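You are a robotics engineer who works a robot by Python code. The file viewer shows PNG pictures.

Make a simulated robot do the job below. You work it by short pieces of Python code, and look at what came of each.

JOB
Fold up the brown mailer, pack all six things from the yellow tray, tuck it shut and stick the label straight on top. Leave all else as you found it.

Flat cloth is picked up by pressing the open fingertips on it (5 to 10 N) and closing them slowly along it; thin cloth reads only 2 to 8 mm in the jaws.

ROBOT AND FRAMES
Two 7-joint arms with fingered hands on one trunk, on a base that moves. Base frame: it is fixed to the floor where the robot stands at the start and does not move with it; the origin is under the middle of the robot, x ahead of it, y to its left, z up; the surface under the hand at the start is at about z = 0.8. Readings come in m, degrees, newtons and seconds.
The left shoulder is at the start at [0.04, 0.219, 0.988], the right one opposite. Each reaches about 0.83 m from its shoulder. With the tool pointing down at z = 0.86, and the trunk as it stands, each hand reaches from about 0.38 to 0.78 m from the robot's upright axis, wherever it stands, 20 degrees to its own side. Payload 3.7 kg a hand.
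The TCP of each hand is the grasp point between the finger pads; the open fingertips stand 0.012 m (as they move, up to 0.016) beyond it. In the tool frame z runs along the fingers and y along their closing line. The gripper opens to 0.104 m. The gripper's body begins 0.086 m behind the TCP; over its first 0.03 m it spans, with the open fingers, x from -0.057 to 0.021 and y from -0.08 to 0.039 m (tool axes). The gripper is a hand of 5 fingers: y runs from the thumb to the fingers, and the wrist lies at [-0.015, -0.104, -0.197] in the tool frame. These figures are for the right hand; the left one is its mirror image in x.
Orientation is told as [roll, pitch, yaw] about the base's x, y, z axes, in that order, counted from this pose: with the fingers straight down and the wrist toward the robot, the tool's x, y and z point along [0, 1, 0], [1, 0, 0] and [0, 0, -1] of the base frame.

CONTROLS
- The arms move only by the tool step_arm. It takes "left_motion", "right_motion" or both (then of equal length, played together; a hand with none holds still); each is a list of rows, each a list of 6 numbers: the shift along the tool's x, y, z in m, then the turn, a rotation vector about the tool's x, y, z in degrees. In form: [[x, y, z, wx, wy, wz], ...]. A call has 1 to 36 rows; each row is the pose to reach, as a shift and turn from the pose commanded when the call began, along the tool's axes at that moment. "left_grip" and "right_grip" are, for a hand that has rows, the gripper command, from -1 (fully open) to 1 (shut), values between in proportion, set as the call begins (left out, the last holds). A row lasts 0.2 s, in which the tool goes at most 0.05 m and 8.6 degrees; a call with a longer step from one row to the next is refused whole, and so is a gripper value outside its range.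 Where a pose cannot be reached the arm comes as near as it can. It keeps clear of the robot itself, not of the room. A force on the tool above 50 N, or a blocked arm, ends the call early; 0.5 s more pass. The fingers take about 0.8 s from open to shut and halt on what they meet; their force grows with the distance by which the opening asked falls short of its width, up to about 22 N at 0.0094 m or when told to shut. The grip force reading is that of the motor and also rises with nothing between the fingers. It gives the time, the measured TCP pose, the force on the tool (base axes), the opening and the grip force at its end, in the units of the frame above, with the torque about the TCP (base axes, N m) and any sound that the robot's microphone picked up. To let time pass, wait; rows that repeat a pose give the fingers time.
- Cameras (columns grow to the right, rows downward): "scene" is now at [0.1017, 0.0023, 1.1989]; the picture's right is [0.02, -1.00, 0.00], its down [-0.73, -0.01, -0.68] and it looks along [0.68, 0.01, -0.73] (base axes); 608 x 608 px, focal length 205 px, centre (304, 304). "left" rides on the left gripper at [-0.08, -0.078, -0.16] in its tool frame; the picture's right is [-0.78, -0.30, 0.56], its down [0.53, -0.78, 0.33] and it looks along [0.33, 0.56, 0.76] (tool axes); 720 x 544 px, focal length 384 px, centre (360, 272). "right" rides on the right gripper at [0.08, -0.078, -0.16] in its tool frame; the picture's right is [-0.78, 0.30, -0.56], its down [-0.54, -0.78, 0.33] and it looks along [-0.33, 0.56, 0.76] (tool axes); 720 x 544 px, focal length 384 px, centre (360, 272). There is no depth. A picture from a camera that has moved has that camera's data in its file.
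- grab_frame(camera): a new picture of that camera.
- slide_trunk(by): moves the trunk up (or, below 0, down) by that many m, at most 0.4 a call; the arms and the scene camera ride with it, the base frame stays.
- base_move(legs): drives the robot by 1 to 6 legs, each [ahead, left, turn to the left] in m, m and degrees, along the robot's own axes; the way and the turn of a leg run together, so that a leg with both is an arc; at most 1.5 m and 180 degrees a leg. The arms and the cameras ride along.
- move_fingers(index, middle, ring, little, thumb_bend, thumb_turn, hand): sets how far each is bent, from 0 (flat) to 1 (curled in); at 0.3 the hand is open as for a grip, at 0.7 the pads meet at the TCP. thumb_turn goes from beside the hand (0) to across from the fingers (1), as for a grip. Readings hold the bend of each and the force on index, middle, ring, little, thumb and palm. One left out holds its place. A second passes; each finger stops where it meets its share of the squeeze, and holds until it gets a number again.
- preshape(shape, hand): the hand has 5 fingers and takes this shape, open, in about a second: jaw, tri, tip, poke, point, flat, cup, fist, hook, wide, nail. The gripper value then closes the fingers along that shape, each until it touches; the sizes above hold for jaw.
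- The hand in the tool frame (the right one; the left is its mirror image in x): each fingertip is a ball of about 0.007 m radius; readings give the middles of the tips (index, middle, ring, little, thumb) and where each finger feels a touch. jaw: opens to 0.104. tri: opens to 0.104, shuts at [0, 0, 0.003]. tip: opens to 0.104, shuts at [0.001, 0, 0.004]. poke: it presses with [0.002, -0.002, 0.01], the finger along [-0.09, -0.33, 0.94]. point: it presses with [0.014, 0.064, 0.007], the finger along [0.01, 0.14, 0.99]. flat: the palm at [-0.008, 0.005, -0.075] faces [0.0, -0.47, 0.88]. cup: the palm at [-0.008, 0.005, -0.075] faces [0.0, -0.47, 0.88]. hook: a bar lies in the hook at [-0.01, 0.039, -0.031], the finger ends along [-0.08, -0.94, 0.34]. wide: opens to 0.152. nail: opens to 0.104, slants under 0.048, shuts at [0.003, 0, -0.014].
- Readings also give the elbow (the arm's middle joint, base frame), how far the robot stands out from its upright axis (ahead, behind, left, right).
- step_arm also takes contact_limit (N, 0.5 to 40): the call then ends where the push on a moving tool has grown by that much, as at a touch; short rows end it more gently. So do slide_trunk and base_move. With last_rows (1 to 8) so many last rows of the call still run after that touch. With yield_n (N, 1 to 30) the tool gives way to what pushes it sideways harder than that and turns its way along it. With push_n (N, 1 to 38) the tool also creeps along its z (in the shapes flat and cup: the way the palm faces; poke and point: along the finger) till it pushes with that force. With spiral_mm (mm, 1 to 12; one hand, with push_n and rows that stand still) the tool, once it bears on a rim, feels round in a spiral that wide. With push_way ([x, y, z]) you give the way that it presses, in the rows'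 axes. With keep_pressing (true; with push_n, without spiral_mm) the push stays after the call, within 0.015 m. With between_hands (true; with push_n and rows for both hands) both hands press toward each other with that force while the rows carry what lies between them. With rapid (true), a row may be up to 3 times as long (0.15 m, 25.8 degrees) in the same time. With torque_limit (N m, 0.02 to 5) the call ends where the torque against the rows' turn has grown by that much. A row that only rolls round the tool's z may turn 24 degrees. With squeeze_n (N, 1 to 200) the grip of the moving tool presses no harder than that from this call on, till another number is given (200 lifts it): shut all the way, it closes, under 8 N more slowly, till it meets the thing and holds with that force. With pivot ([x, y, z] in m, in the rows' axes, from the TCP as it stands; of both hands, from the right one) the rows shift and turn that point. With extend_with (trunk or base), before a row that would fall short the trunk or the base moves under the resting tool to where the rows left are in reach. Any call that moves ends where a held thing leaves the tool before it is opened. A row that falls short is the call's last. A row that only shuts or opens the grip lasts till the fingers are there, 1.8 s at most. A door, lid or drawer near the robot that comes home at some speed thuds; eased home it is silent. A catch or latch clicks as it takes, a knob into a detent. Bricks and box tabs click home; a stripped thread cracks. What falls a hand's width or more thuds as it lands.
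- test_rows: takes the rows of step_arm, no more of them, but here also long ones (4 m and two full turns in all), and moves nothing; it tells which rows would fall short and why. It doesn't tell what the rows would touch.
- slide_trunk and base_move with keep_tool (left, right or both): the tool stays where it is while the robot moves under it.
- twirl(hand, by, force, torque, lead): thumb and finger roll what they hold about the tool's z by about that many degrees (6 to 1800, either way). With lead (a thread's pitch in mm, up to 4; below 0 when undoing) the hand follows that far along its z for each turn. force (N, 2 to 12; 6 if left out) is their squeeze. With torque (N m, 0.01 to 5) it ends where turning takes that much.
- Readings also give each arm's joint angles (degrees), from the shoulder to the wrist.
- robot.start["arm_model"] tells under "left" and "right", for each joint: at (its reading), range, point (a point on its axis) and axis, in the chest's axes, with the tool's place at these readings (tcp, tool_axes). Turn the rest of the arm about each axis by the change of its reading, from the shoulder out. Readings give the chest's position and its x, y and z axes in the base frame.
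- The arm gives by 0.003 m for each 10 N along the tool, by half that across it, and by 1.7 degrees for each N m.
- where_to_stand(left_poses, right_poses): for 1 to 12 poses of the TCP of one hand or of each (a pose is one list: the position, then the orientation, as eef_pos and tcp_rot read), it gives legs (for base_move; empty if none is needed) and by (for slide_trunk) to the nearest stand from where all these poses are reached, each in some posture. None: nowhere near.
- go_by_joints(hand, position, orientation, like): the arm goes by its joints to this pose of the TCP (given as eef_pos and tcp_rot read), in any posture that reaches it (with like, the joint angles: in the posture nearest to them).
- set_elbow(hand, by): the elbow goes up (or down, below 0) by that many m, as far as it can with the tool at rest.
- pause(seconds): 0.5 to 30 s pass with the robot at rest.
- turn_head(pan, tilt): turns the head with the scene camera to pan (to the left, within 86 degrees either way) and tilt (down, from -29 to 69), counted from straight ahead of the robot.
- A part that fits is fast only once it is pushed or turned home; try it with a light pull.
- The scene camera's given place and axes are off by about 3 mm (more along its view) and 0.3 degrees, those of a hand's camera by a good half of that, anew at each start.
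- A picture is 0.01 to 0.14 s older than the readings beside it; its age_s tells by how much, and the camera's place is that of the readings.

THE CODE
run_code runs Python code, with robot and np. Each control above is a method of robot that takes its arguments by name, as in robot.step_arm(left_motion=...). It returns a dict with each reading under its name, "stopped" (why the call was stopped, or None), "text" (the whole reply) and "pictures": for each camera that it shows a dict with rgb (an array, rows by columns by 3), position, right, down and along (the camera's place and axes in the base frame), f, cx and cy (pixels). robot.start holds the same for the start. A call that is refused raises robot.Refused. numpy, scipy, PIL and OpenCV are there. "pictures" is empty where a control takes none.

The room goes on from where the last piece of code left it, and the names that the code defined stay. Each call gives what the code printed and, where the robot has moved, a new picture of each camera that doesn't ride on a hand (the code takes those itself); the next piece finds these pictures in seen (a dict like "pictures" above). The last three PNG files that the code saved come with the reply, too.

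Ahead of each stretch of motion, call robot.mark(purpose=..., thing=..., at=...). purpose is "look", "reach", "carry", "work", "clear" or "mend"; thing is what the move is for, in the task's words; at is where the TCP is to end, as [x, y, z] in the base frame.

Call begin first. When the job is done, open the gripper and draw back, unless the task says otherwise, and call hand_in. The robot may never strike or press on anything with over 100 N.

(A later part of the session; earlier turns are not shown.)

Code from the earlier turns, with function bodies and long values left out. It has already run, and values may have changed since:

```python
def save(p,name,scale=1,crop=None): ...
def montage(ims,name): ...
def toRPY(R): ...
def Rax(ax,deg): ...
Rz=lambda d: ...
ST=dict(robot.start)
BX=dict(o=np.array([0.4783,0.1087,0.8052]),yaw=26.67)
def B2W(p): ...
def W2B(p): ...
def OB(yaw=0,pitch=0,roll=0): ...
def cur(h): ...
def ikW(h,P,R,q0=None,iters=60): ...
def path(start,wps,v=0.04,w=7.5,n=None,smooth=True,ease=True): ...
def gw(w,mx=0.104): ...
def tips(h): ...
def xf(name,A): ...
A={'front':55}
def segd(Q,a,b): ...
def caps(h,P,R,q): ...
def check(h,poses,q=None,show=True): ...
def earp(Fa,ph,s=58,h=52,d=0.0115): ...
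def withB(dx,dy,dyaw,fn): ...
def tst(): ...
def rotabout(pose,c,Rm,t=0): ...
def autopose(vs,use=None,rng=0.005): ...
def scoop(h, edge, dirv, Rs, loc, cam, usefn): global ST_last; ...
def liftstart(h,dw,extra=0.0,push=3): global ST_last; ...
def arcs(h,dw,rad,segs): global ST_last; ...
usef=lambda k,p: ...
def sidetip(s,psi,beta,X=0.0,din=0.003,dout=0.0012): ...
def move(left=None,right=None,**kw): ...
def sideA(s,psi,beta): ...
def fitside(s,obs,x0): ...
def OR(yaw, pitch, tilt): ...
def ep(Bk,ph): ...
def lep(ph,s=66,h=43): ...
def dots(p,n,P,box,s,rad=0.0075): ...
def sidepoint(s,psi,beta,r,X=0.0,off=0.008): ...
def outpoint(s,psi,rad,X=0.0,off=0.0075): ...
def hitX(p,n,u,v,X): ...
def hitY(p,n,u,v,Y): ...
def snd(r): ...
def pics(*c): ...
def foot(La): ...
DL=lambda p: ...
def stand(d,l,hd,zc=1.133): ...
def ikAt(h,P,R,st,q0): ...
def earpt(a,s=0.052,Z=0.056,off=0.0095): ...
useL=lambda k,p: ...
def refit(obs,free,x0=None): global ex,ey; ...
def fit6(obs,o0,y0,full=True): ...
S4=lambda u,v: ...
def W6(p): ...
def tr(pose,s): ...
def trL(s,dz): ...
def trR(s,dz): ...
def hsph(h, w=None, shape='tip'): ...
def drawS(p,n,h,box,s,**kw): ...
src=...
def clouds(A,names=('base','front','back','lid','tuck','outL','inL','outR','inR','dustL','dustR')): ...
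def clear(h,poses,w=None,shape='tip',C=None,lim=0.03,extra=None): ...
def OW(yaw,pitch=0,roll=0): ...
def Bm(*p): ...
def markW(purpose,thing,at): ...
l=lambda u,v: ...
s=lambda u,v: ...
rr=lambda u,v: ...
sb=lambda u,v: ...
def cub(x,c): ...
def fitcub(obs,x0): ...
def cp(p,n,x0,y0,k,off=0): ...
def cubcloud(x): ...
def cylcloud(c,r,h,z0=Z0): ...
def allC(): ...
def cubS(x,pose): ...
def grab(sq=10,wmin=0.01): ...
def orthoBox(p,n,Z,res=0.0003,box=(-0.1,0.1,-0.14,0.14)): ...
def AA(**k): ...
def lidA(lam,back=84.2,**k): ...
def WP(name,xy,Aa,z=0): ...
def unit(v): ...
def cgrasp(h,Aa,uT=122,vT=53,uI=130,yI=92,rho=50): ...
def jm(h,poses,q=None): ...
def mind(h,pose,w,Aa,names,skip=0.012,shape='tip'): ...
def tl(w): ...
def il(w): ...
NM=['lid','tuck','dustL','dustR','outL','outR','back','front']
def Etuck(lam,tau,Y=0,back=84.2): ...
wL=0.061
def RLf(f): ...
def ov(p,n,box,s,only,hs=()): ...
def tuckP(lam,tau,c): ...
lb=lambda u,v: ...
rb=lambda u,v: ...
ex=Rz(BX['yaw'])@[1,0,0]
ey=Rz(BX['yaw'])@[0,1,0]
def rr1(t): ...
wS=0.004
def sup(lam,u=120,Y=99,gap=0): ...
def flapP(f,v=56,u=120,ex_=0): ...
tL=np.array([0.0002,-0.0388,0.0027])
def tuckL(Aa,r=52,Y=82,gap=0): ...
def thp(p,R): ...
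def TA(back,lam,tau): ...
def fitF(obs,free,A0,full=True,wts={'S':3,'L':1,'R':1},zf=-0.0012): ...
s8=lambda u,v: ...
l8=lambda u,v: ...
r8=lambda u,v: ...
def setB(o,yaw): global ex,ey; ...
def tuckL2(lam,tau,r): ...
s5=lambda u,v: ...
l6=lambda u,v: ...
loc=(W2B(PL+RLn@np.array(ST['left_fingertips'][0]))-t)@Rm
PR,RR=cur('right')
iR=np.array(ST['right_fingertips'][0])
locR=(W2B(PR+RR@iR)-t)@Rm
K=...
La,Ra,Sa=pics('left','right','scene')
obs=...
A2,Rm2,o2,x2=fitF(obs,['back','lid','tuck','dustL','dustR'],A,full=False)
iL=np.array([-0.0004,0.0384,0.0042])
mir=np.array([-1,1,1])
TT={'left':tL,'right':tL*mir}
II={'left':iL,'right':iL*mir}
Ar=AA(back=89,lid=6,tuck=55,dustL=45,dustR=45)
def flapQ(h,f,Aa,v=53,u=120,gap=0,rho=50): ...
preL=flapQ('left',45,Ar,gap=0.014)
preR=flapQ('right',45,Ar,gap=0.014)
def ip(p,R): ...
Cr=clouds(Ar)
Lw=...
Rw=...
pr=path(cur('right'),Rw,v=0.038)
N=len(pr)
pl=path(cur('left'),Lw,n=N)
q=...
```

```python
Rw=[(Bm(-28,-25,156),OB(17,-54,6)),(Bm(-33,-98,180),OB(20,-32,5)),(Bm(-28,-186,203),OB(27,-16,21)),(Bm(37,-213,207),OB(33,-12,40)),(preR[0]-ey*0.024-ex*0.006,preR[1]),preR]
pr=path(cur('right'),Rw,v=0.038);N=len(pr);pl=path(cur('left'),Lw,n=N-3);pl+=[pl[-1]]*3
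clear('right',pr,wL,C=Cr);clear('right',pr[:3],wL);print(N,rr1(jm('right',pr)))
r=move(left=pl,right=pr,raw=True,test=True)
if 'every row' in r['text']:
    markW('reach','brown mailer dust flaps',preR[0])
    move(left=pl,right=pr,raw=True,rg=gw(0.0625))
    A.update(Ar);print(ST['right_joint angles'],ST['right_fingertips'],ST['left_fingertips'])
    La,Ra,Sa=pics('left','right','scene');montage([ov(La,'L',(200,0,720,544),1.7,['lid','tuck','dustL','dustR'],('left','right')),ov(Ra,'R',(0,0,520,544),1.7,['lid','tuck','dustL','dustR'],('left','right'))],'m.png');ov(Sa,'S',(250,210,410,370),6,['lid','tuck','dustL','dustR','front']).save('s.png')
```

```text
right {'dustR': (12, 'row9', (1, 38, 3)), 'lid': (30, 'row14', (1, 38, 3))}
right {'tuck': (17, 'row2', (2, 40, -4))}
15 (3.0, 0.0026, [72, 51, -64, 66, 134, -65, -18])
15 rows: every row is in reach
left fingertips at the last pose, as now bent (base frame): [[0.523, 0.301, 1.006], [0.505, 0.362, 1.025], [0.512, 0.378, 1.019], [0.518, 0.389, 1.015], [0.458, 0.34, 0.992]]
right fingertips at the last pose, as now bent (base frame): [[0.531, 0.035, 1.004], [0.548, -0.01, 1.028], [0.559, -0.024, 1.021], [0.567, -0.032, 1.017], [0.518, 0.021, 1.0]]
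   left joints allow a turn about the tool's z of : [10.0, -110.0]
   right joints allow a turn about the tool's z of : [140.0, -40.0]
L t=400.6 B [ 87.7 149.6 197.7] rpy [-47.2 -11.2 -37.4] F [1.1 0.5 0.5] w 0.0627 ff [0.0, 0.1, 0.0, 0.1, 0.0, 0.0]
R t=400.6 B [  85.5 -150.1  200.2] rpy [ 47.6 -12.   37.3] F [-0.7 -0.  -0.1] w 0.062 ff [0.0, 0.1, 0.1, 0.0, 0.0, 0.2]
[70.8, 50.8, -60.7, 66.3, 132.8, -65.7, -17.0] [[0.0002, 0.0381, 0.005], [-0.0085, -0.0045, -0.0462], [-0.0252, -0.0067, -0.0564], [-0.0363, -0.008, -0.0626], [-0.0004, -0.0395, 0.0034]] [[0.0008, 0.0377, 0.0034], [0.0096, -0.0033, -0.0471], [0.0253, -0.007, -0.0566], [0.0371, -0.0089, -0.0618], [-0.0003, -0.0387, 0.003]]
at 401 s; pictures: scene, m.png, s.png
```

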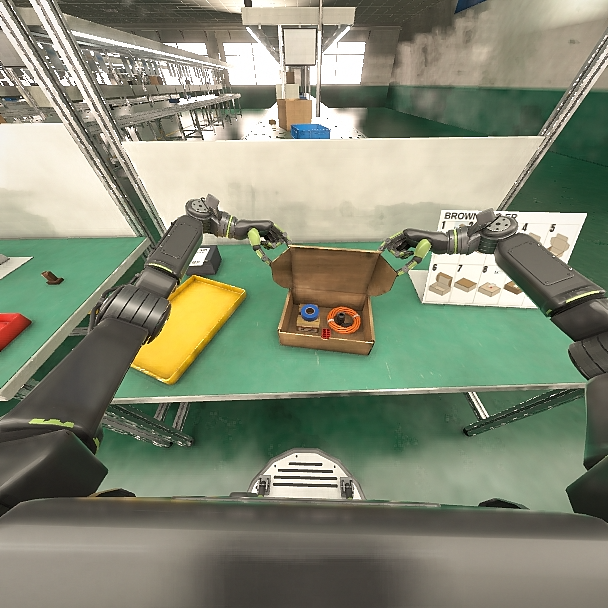

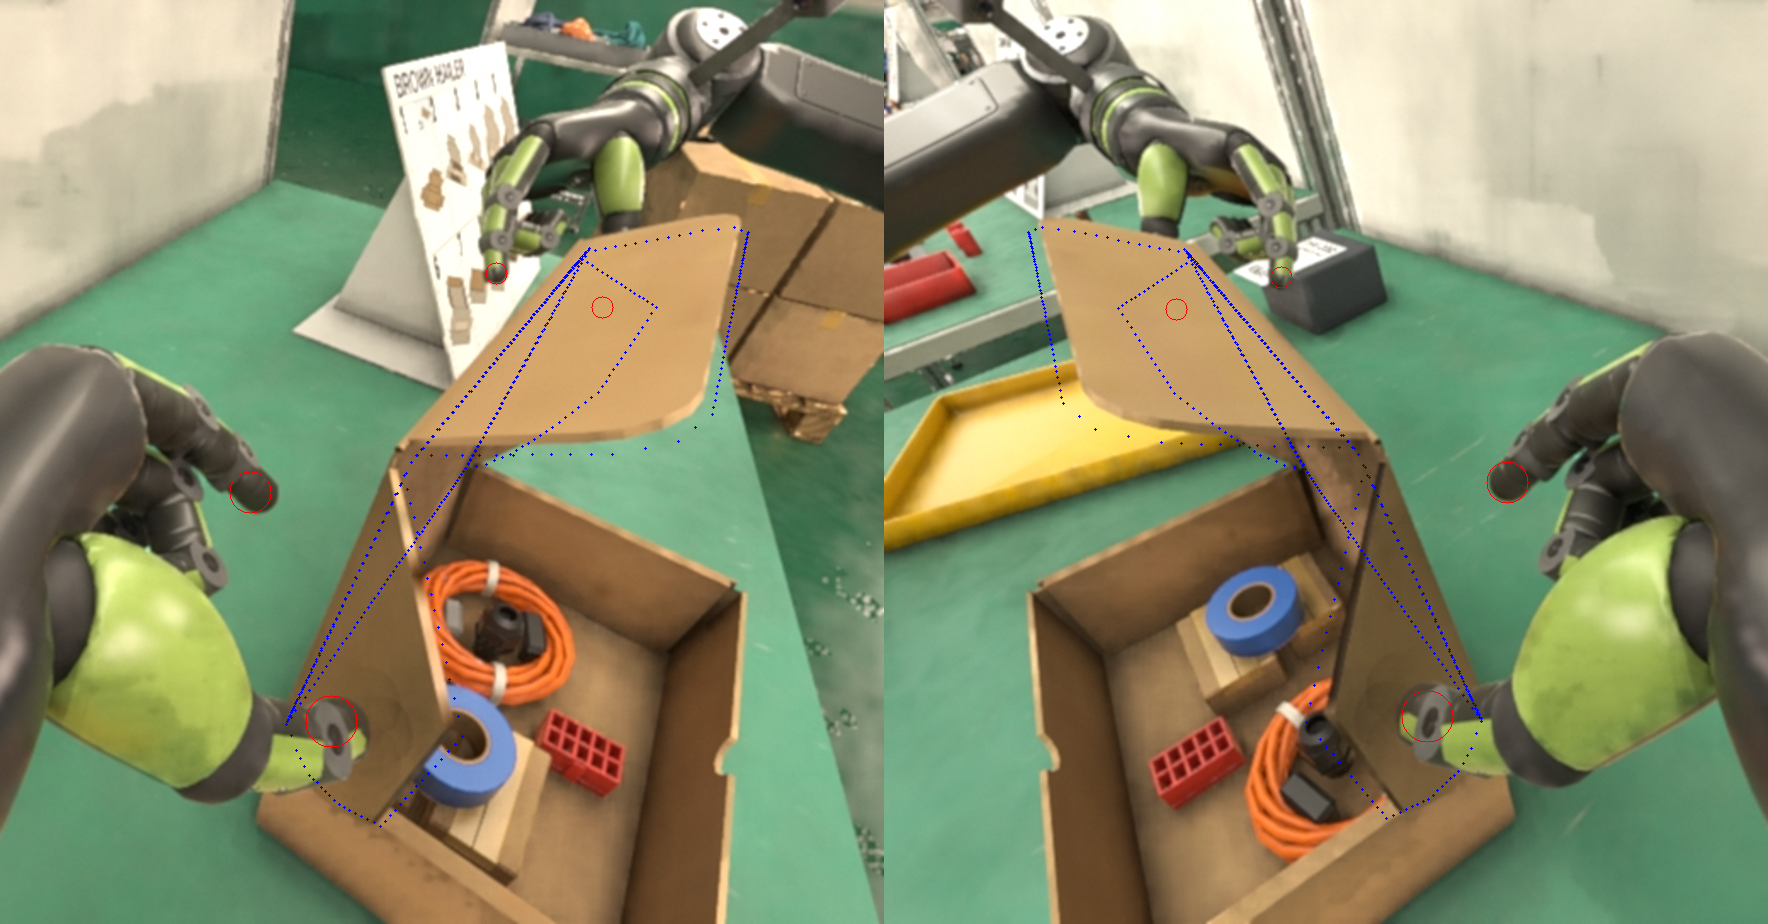

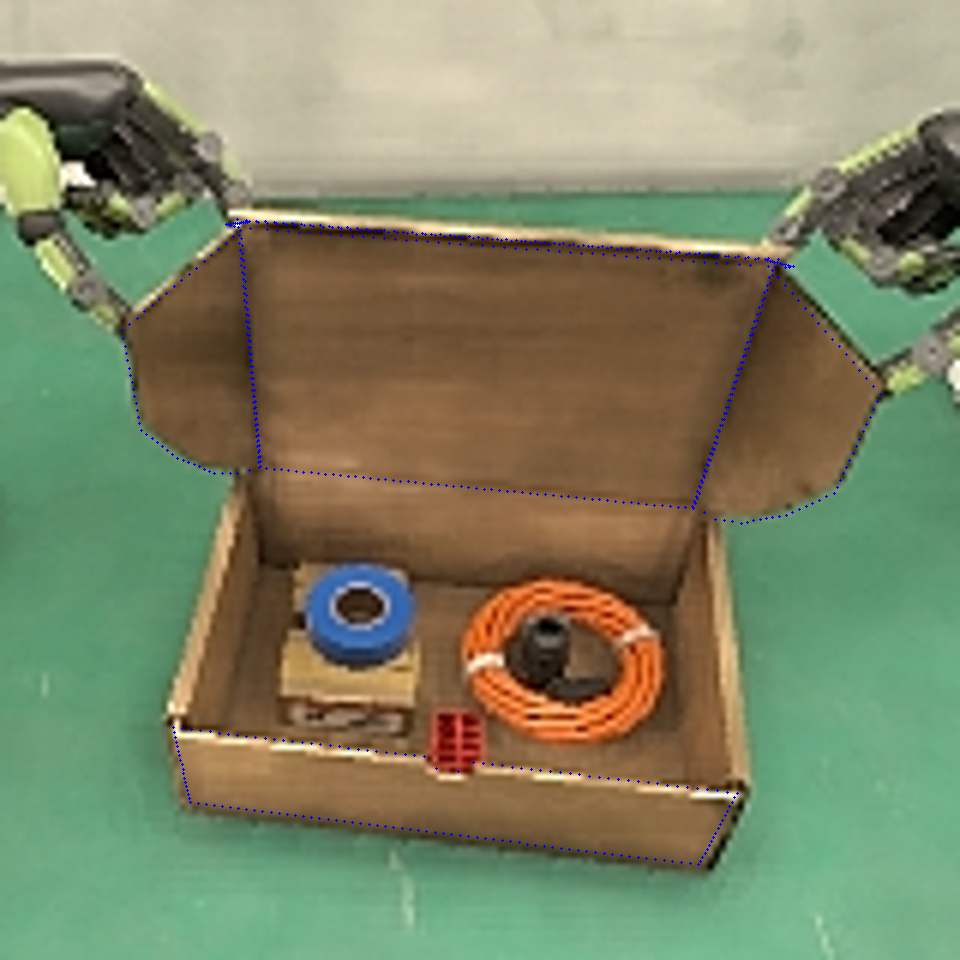

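```python
A.update(back=89,lid=4.8,tuck=52,dustL=43,dustR=43)
for h in TT: TT[h]=np.array(ST[h+'_fingertips'][4]);II[h]=np.array(ST[h+'_fingertips'][0])
ph=[(45,0.004),(53,0),(65,0),(77,0),(88,0),(95,0)]
pl=[flapQ('left',f,A,v=52,gap=g_) for f,g_ in ph];pr=[flapQ('right',f,A,v=52,gap=g_) for f,g_ in ph]
markW('work','brown mailer dust flaps',pr[-1][0])
move(left=pl,right=pr,raw=True)
A.update(dustL=95,dustR=95);print(ST['left_touch'],ST['right_touch'],np.round(tips('left')*1000)[[0,4]],np.round(tips('right')*1000)[[0,4]])
def look(only=('lid','tuck','dustL','dustR','front'),sbox=(250,210,410,370)):
    global La,Ra,Sa
    La,Ra,Sa=pics('left','right','scene');montage([ov(La,'L',(200,0,720,544),1.7,only,('left','right')),ov(Ra,'R',(0,0,520,544),1.7,only,('left','right'))],'m.png');ov(Sa,'S',sbox,6,only).save('s.png')
look()
```

```text
left_touch : [None, None, None, None, [-0.0027, -0.0361, 0.0068]]
   right_touch : [None, None, None, None, [0.0023, -0.0359, 0.0076]]
   left joints allow a turn about the tool's z of : [40.0, -120.0]
   right joints allow a turn about the tool's z of : [150.0, -70.0]
L t=402.3 B [ 57.9 103.4 200.8] rpy [-47.8 -11.  -32.5] F [-0.3  1.3 -1.3] w 0.0606 ff [0.0, 0.0, 0.0, 0.0, 1.7, 0.0]
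R t=402.3 B [  62.3 -103.1  199.5] rpy [ 47.9 -11.   32.5] F [ 1.5 -2.4  0.1] w 0.0662 ff [0.1, 0.0, 0.1, 0.0, 2.0, 0.0]
[None, None, None, None, [-0.0027, -0.0361, 0.0068]] [None, None, None, None, [0.0023, -0.0359, 0.0076]] [[ 89.  82. 205.]
 [ 25. 123. 191.]] [[  92.  -79.  204.]
 [  29. -123.  190.]]
at 403 s; pictures: scene, m.png, s.png
```

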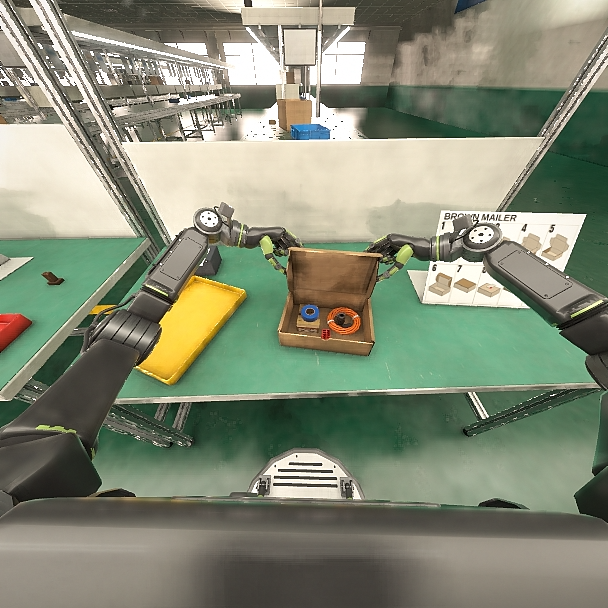

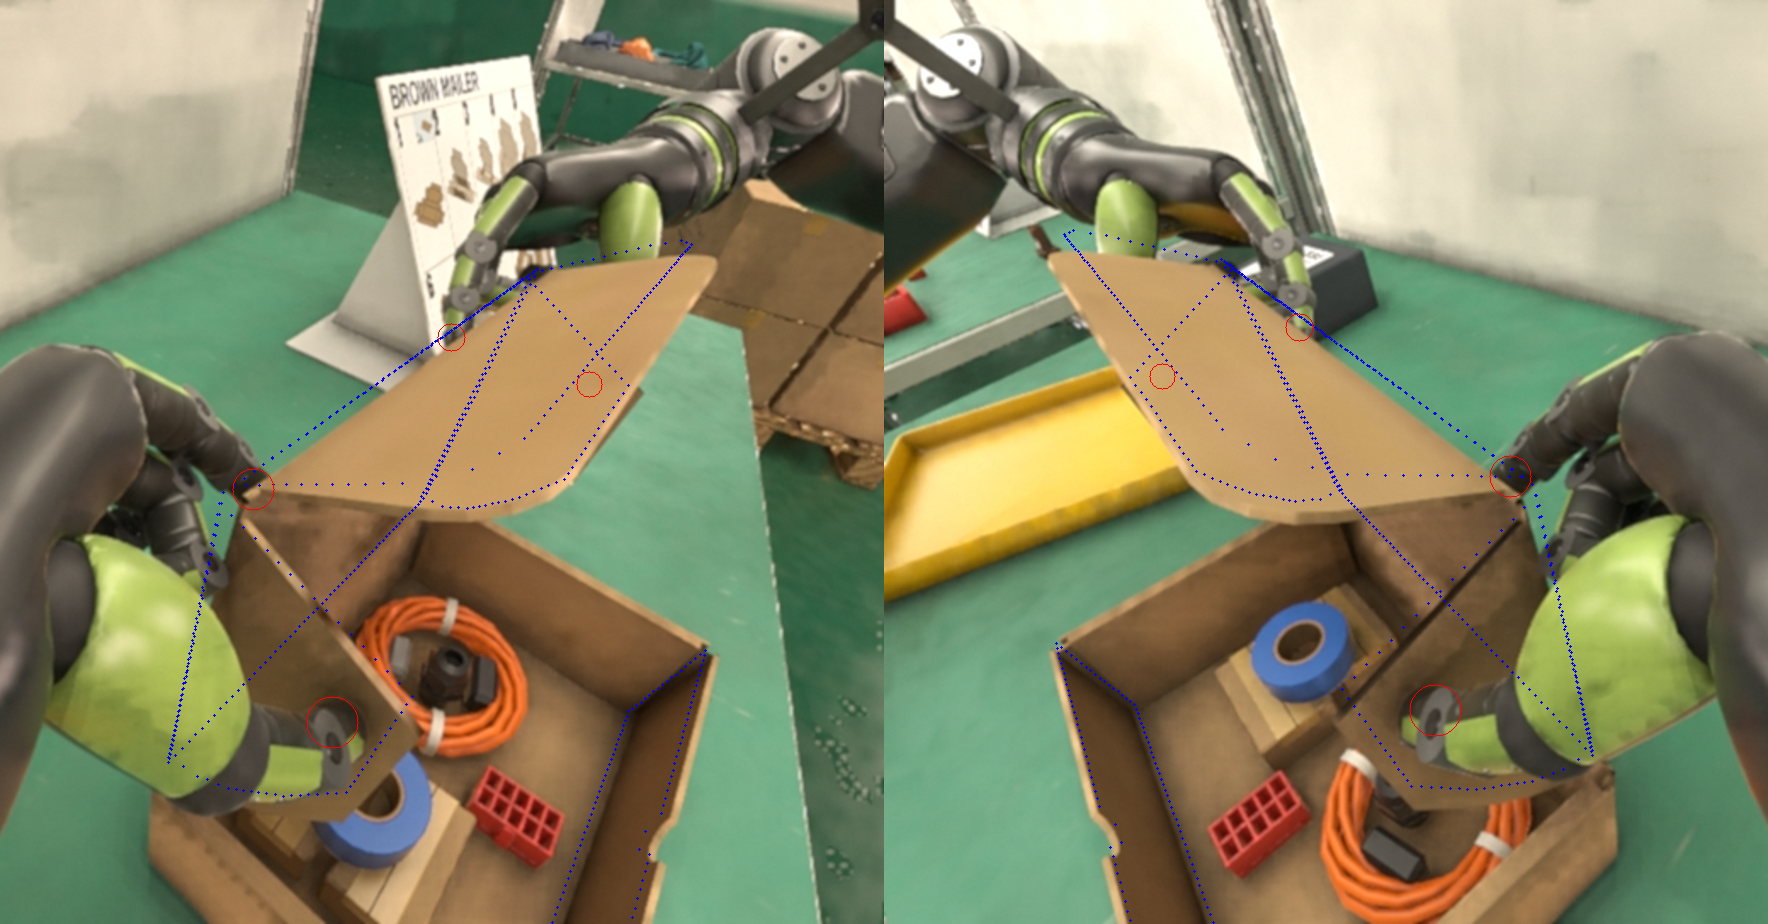

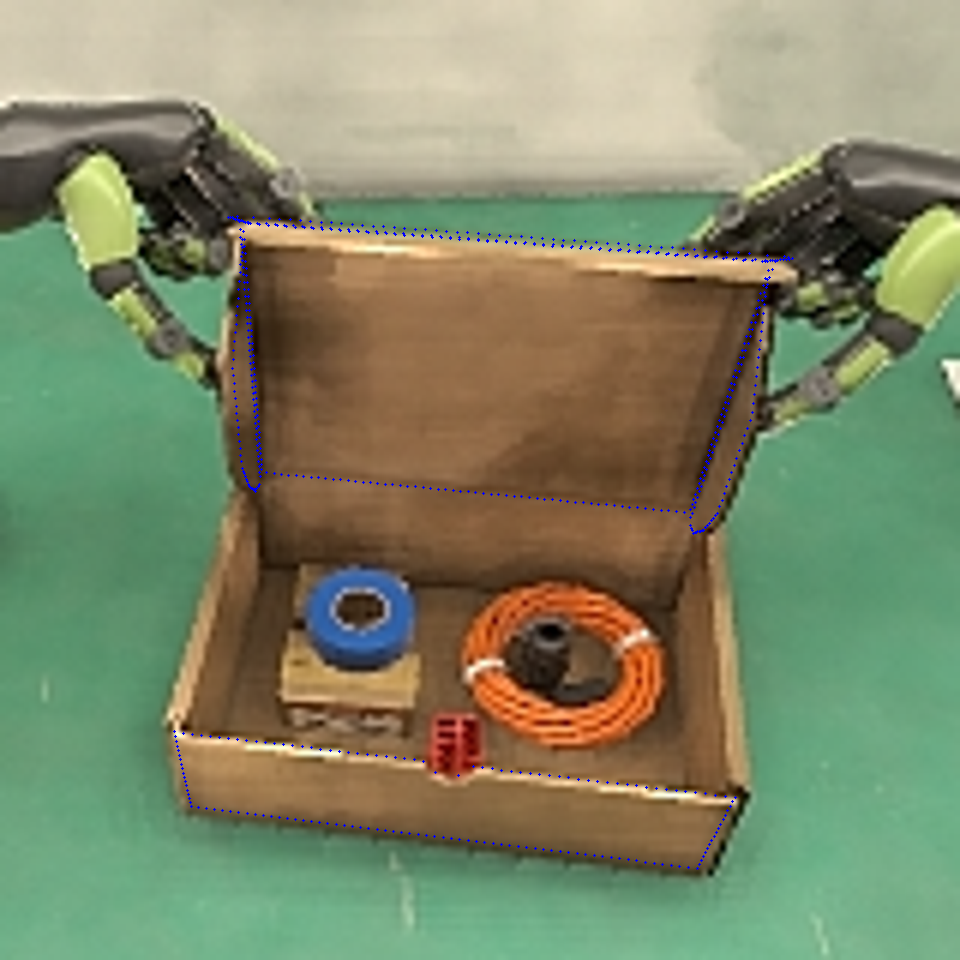

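```python
l7=lambda u,v:(u/1.7+200,v/1.7);r7=lambda u,v:((u-884)/1.7,v/1.7);s6=lambda u,v:(u/6+250,v/6+210)
obs=[(La,'L','dustL',(294,183),*l7(420,737)),(La,'L','dustL',(231,183),*l7(350,818)),(La,'L','dustR',(294,-183),*l7(641,390)),(La,'L','lid',(323,117),*l7(243,500)),(La,'L','front',(-159.5,-125),*l7(713,657)),(La,'L','base',(84,-120.5),*l7(413,566)),(La,'L','tuck',(390,-100),*l7(715,260)),
(Ra,'R','dustR',(294,-183),*r7(1335,718)),(Ra,'R','dustR',(231,-183),*r7(1420,810)),(Ra,'R','lid',(323,-117),*r7(1523,503)),(Ra,'R','dustL',(294,183),*r7(1121,383)),(Ra,'R','front',(-159.5,125),*r7(1052,655)),(Ra,'R','base',(84,120.5),*r7(1353,563)),(Ra,'R','tuck',(390,100),*r7(1050,258)),
(Sa,'S','dustL',(294,183),*s6(220,368)),(Sa,'S','dustR',(294,-183),*s6(757,432)),(Sa,'S','base',(84,120.5),*s6(260,563)),(Sa,'S','base',(84,-120.5),*s6(678,608)),(Sa,'S','front',(-159.5,125),*s6(172,733)),(Sa,'S','front',(-159.5,-125),*s6(742,802))]
A2,Rm2,o2,x2=fitF(obs,['back','lid','tuck','dustL','dustR','front'],A,full=False)
setB(o2,x2[3]);A.update(A2)
for h,fl in(('left','dustL'),('right','dustR')):
    T_=tips(h);Rm,t=xf(fl,A);print(h,np.round((T_[4]-t)@Rm*1000,1),end=' ');Rm,t=xf('lid',A);print(np.round((T_[0]-t)@Rm*1000,1))
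```

```text
pose [0.4207 0.1611 0.7685] [  6.7 -65.5  49.7] {'back': 87.8, 'lid': 8.1, 'tuck': 55.9, 'dustL': 89.2, 'dustR': 94.3, 'front': 85.0} [-1 -3 -3  0 -1  1  2  0  0 -3 -6  3 -5  2 -1  2 -5 -1 -1 -1 -1  0 -1 -3
  7  3  1 -1 -1  6  3 -2  1  3 -1  1  3  3  0  1]
left [283.  164.9  -9. ] [290.4  83.9 -17.8]
right [ 281.  -161.    -8.3] [288.5 -77.1 -21.3]
at 403 s; pictures: none, as the robot has not moved
```

```python
def toLid(pose,Aa):
    Rm,t=xf('lid',Aa);Rw_=Rz(BX['yaw'])@Rm;return ((W2B(pose[0])-t)@Rm,Rw_.T@pose[1])
def frLid(lp,Aa,d=(0,0,0)):
    Rm,t=xf('lid',Aa);Rw_=Rz(BX['yaw'])@Rm;return (B2W(Rm@(lp[0]+np.array(d)/1000)+t),Rw_@lp[1])
LP={h:toLid(cur(h),A) for h in('left','right')}
DD={'left':np.array([0,-3.5,7.5]),'right':np.array([0,1.,10.5])}
def drv(h,lam,k=1,back=90): return frLid(LP[h],lidA(lam,back),DD[h]*np.array([1,min(1,2*k),k]))
seq=[(6.2,0.5,88.2),(8,1,89.5),(12,1,90),(17,1,90),(23,1,90),(29,1,90),(33,1,90),(35,1,90)]
pl=[drv('left',*a) for a in seq];pr=[drv('right',*a) for a in seq]
more=[40,46,52,56]
print(rr1(jm('left',pl+[drv('left',a) for a in more])),rr1(jm('right',pr+[drv('right',a) for a in more])))
r=move(left=pl+[drv('left',a) for a in more],right=pr+[drv('right',a) for a in more],raw=True,test=True)
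if 'every row' in r['text']:
    markW('work','brown mailer lid',pr[-1][0])
    move(left=pl,right=pr,raw=True)
    A.update(lidA(35,90,dustL=93,dustR=93));print(ST['left_touch'],ST['right_touch']);look()
```

```text
(39.0, 0.0002, [24, 34, -26, 105, 104, -43, -50]) (23.5, 0.0001, [13, 63, -28, 116, 141, -19, -75])
12 rows: every row is in reach
left fingertips at the last pose, as now bent (base frame): [[0.394, 0.238, 0.956], [0.362, 0.296, 0.956], [0.37, 0.313, 0.958], [0.377, 0.324, 0.96], [0.359, 0.275, 0.899]]
right fingertips at the last pose, as now bent (base frame): [[0.412, 0.083, 0.958], [0.395, 0.019, 0.958], [0.406, 0.004, 0.96], [0.415, -0.005, 0.962], [0.387, 0.039, 0.9]]
   left_touch : [None, [0.0047, 0.0105, -0.0247], None, None, [-0.0042, -0.035, 0.0071]]
   right_touch : [None, [-0.0046, 0.0038, -0.0246], None, None, [0.0026, -0.0355, 0.0075]]
   left joints allow a turn about the tool's z of : [150.0, -180.0]
   right joints allow a turn about the tool's z of : [0.0, -170.0]
L t=404.7 B [ -7.3 104.1 165.7] rpy [-29.5 -34.9 -39.2] F [-0.2  3.4  2. ] w 0.0618 ff [0.0, 2.2, 0.0, 0.0, 1.4, 0.0]
R t=404.7 B [ -6.7 -99.2 167.6] rpy [ 29.3 -34.9  40.1] F [-1.4 -1.8  1.6] w 0.0658 ff [0.0, 0.9, 0.1, 0.0, 1.7, 0.1]
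[None, [0.0047, 0.0105, -0.0247], None, None, [-0.0042, -0.035, 0.0071]] [None, [-0.0046, 0.0038, -0.0246], None, None, [0.0026, -0.0355, 0.0075]]
at 405 s; pictures: scene, m.png, s.png
```

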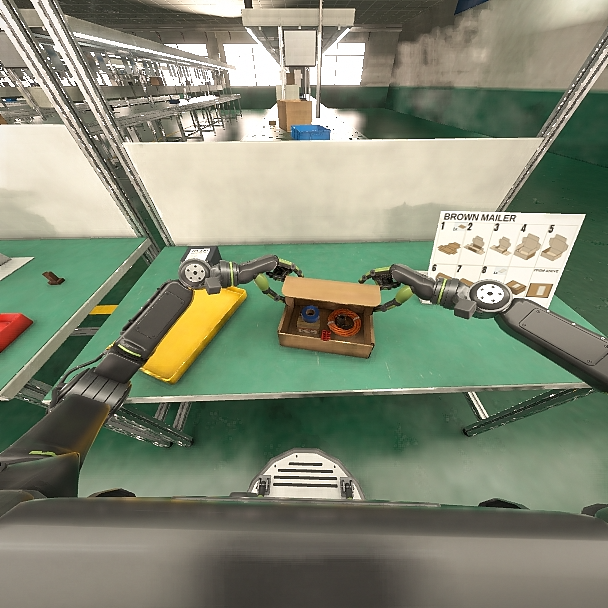

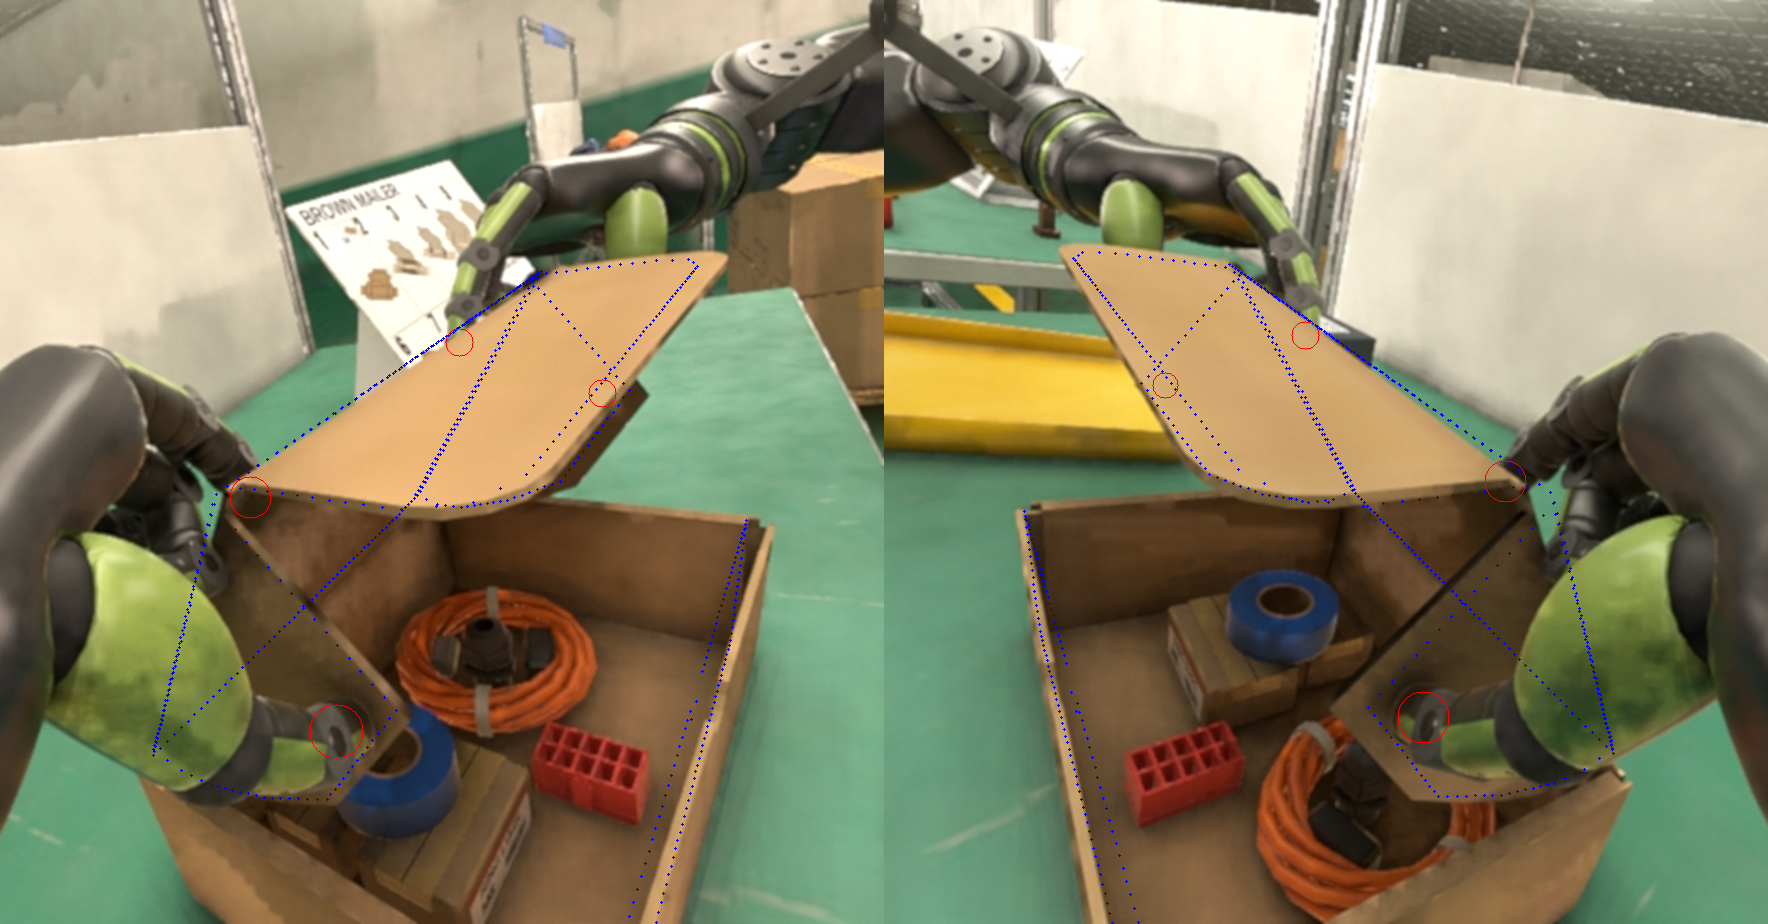

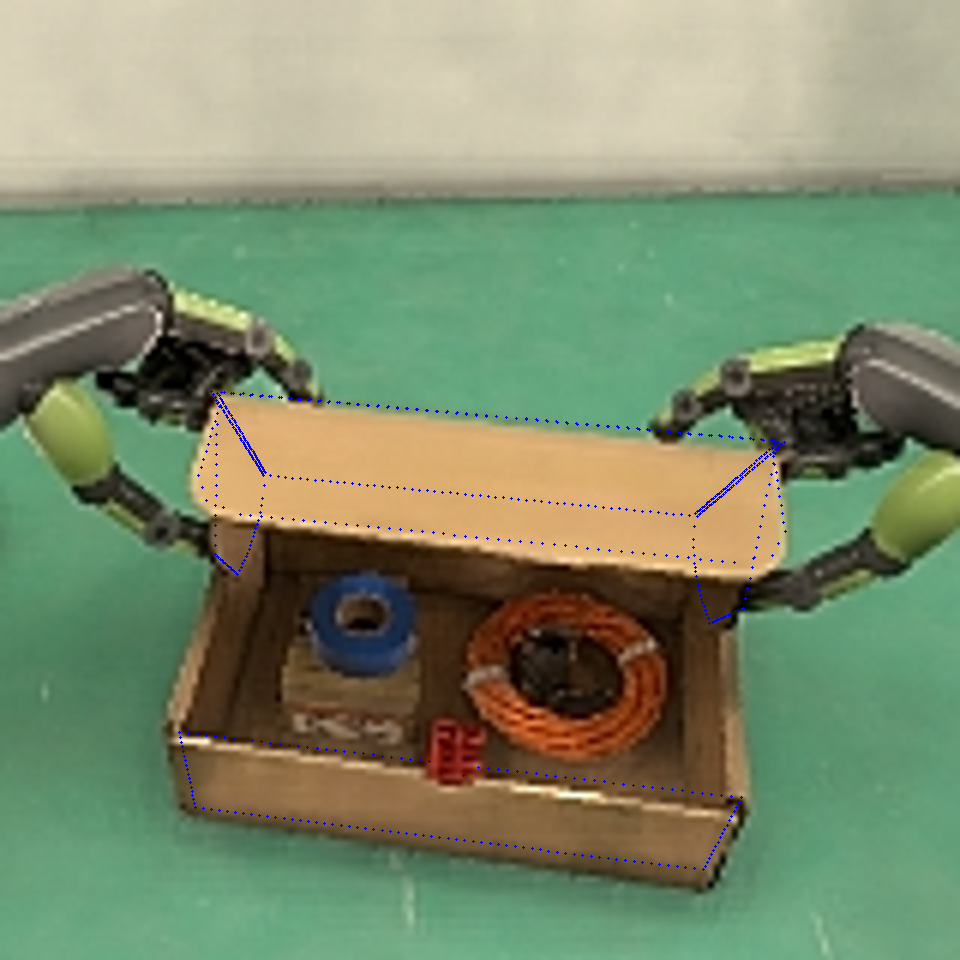

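```python
obs=[(La,'L','dustL',(294,183),*l7(412,720)),(La,'L','dustL',(231,183),*l7(338,803)),(La,'L','dustR',(294,-183),*l7(649,394)),(La,'L','lid',(323,117),*l7(226,497)),(La,'L','front',(-159.5,-125),*l7(769,531)),(La,'L','base',(84,-120.5),*l7(456,585)),(La,'L','tuck',(390,-100),*l7(724,257)),
(Ra,'R','dustR',(294,-183),*r7(1331,705)),(Ra,'R','dustR',(231,-183),*r7(1415,800)),(Ra,'R','lid',(323,-117),*r7(1530,495)),(Ra,'R','front',(-159.5,125),*r7(1020,513)),(Ra,'R','tuck',(390,100),*r7(1064,248)),
(Sa,'S','front',(-159.5,125),*s6(170,737)),(Sa,'S','front',(-159.5,-125),*s6(742,812)),(Sa,'S','base',(-85,-128),*s6(708,887)),(Sa,'S','base',(-85,128),*s6(187,810))]
A2,Rm2,o2,x2=fitF(obs,['lid','tuck','dustL','dustR'],A,full=False)
setB(o2,x2[3]);A.update(A2)
LP={h:toLid(cur(h),A) for h in('left','right')};DD={'left':np.array([0,-0.5,0]),'right':np.array([0,0.5,0])}
l0=A['lid'];seq=list(np.linspace(l0,56,6)[1:-1])+[54.5,56]
pl=[drv('left',a) for a in seq];pr=[drv('right',a) for a in seq]
print(np.round(W2B(pl[-1][0]+pl[-1][1]@TT['left'])*1000),np.round(W2B(pr[-1][0]+pr[-1][1]@TT['right'])*1000))
markW('work','brown mailer lid',pr[-1][0])
move(left=pl,right=pr,raw=True,contact_limit=7)
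A.update(lidA(56,90));print(ST['left_touch'],ST['right_touch']);look()
```

```text
pose [0.4157 0.1598 0.782 ] [  5.4  28.4 -10.7] {'lid': 35.7, 'tuck': 54.3, 'dustL': 94.7, 'dustR': 97.5} [-2 -1 -1  0 -2  1  0 -1  0 -4 -3  1 -2  0  0  2 -2 -1 -1  1 -3 -1  0  1
  2  1 -1  2  0  0 -1  1]
[-46. 121.  97.] [ -40. -117.  101.]
   left_touch : [None, [0.0044, 0.0091, -0.025], None, None, [-0.006, -0.0351, 0.0065]]
   right_touch : [None, [-0.0047, 0.0047, -0.0254], None, None, [0.0042, -0.0347, 0.0069]]
   left joints allow a turn about the tool's z of : [160.0, -20.0]
   right joints allow a turn about the tool's z of : [40.0, -170.0]
L t=407.2 B [-29.9 103.6 130. ] rpy [ -9.9 -49.7 -51.3] F [-0.9  2.6  1. ] w 0.0603 ff [0.0, 2.2, 0.1, 0.0, 1.7, 0.0]
R t=407.2 B [-25.8 -99.  133.8] rpy [  8.8 -48.6  55. ] F [ 1.  -3.7  0.1] w 0.0639 ff [0.0, 1.6, 0.0, 0.1, 1.8, 0.0]
[None, [0.0044, 0.0091, -0.025], None, None, [-0.006, -0.0351, 0.0065]] [None, [-0.0047, 0.0047, -0.0254], None, None, [0.0042, -0.0347, 0.0069]]
at 407 s; pictures: scene, m.png, s.png
```

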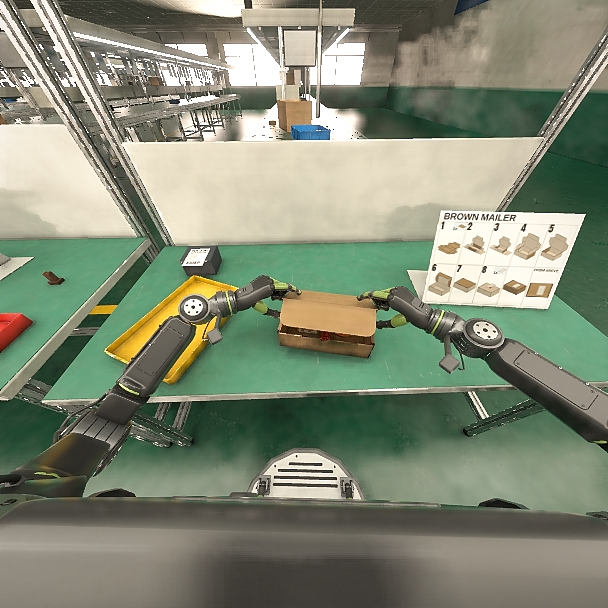

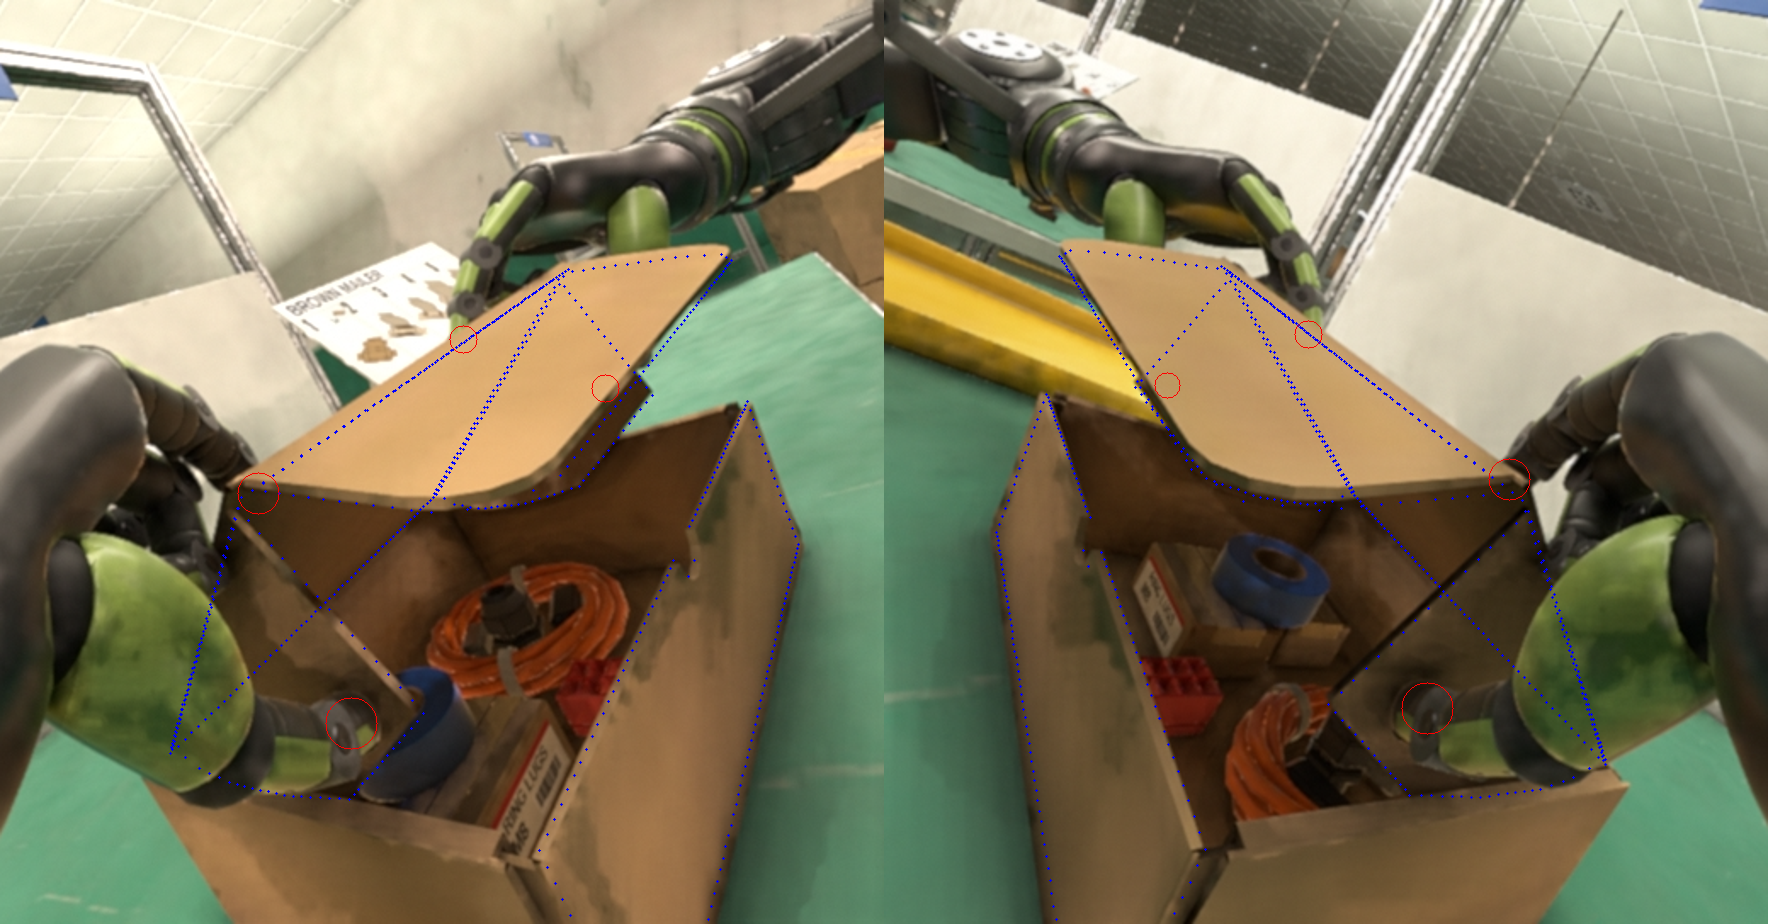

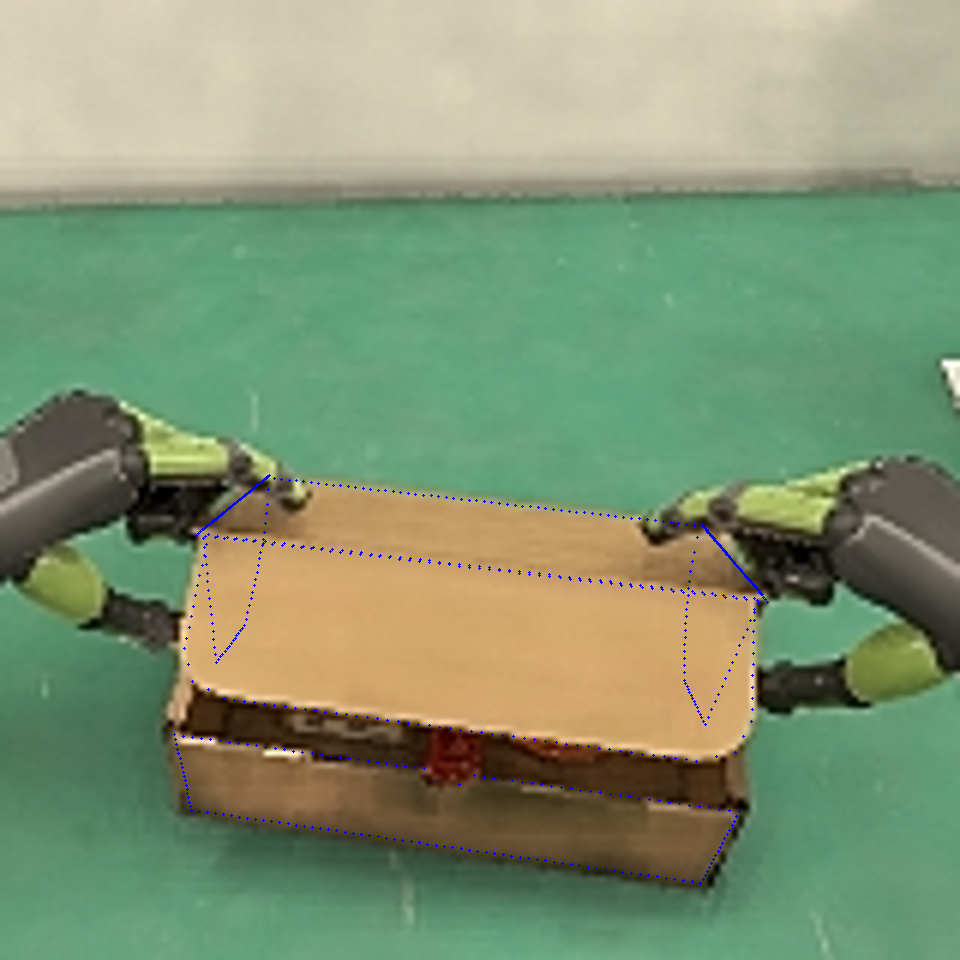

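```python
A.update(lid=55.3,tuck=54.5,dustL=89,dustR=89)
src=src.replace("(x0*0.9,-0.002,-0.041+dz),(x0,0.022,-0.038+dz)","(x0*0.9,0.001,-0.034+dz*1.5),(x0,0.022,-0.036+dz*1.5)");exec(src)
for h in TT: TT[h]=np.array(ST[h+'_fingertips'][4]);II[h]=np.array(ST[h+'_fingertips'][0])
Rm,t=xf('lid',A);iloc=(tips('left')[0]-t)@Rm;print(iloc*1000,(tips('right')[0]-t)@Rm*1000,II,TT)
TT['right']=np.array([0,-0.0395,0.0034])
RLh=OB(-72,-22,-3)
def Lhold(lam,R=RLh,dz=0,u=None): return (WP('lid',(u or iloc[0]*1000,iloc[1]*1000-4),lidA(lam,90),-0.0108+dz)-R@II['left'],R)
for base in[(72,-45,9),(72,-38,15),(80,-40,15),(65,-45,9),(75,-35,25)]:
    RT_=OB(*base);ps=[];c=[]
    for lam,tau,r_ in[(55.5,50,48),(55.5,80,48),(55.5,104,48),(66,104,45),(72,103,38)]:
        Aa=lidA(lam,90,tuck=tau);p=(WP('tuck',(323+r_,-55),Aa,-0.0105)-RT_@TT['right'],RT_);ps.append(p)
        Rm,t=xf('lid',Aa);c.append((mind('right',p,wL,Aa,NM),int(((W2B(p[0]+RT_@II['right'])-t)@Rm)[2]*1000)))
    print(base,c,rr1(jm('right',ps)))
ps=[Lhold(l_) for l_ in(55.5,72,91)];print([mind('left',p,wL,lidA(l_,90,tuck=95),NM) for p,l_ in zip(ps,(55.5,72,91))],rr1(jm('left',ps)),np.round(W2B(ps[-1][0]+RLh@TT['left'])*1000))
```

```text
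[287.51541832  82.64897421 -13.49149392] [286.67955744 -74.75439197 -17.27474056] {'left': array([0.0008, 0.0377, 0.0034]), 'right': array([0.0002, 0.0381, 0.005 ])} {'left': array([-0.0024, -0.0392,  0.0033]), 'right': array([ 0.0009, -0.0393,  0.0031])}
(72, -45, 9) [((8, 'tuck'), -24), ((7, 'tuck'), -9), ((4, 'tuck'), -6), ((0, 'lid'), -11), ((1, 'tuck'), -18)] (20.6, 0.0002, [32, 59, -48, 115, 133, -27, -66])
(72, -38, 15) [((9, 'tuck'), -19), ((6, 'tuck'), -4), ((0, 'tuck'), -1), ((-3, 'tuck'), -5), ((-1, 'tuck'), -12)] (25.1, 0.0002, [43, 58, -56, 111, 128, -34, -54])
(80, -40, 15) [((8, 'tuck'), -16), ((4, 'tuck'), -1), ((0, 'tuck'), 1), ((-6, 'lid'), -3), ((-3, 'tuck'), -11)] (30.9, 0.0001, [41, 53, -51, 105, 133, -45, -61])
(65, -45, 9) [((9, 'tuck'), -27), ((8, 'tuck'), -13), ((4, 'lid'), -9), ((1, 'lid'), -13), ((3, 'tuck'), -20)] (15.7, 0.0001, [33, 62, -52, 119, 129, -16, -62])
(75, -35, 25) [((8, 'tuck'), -15), ((3, 'tuck'), 0), ((-6, 'tuck'), 2), ((-8, 'lid'), -1), ((-9, 'tuck'), -8)] (31.0, 0.0001, [46, 52, -55, 100, 133, -50, -53])
[(15, 'lid'), (19, 'lid'), (17, 'outL')] (45.8, 0.0, [42, 37, -42, 98, 96, -63, -45]) [-68. 146.  53.]
at 407 s; pictures: none, as the robot has not moved
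```

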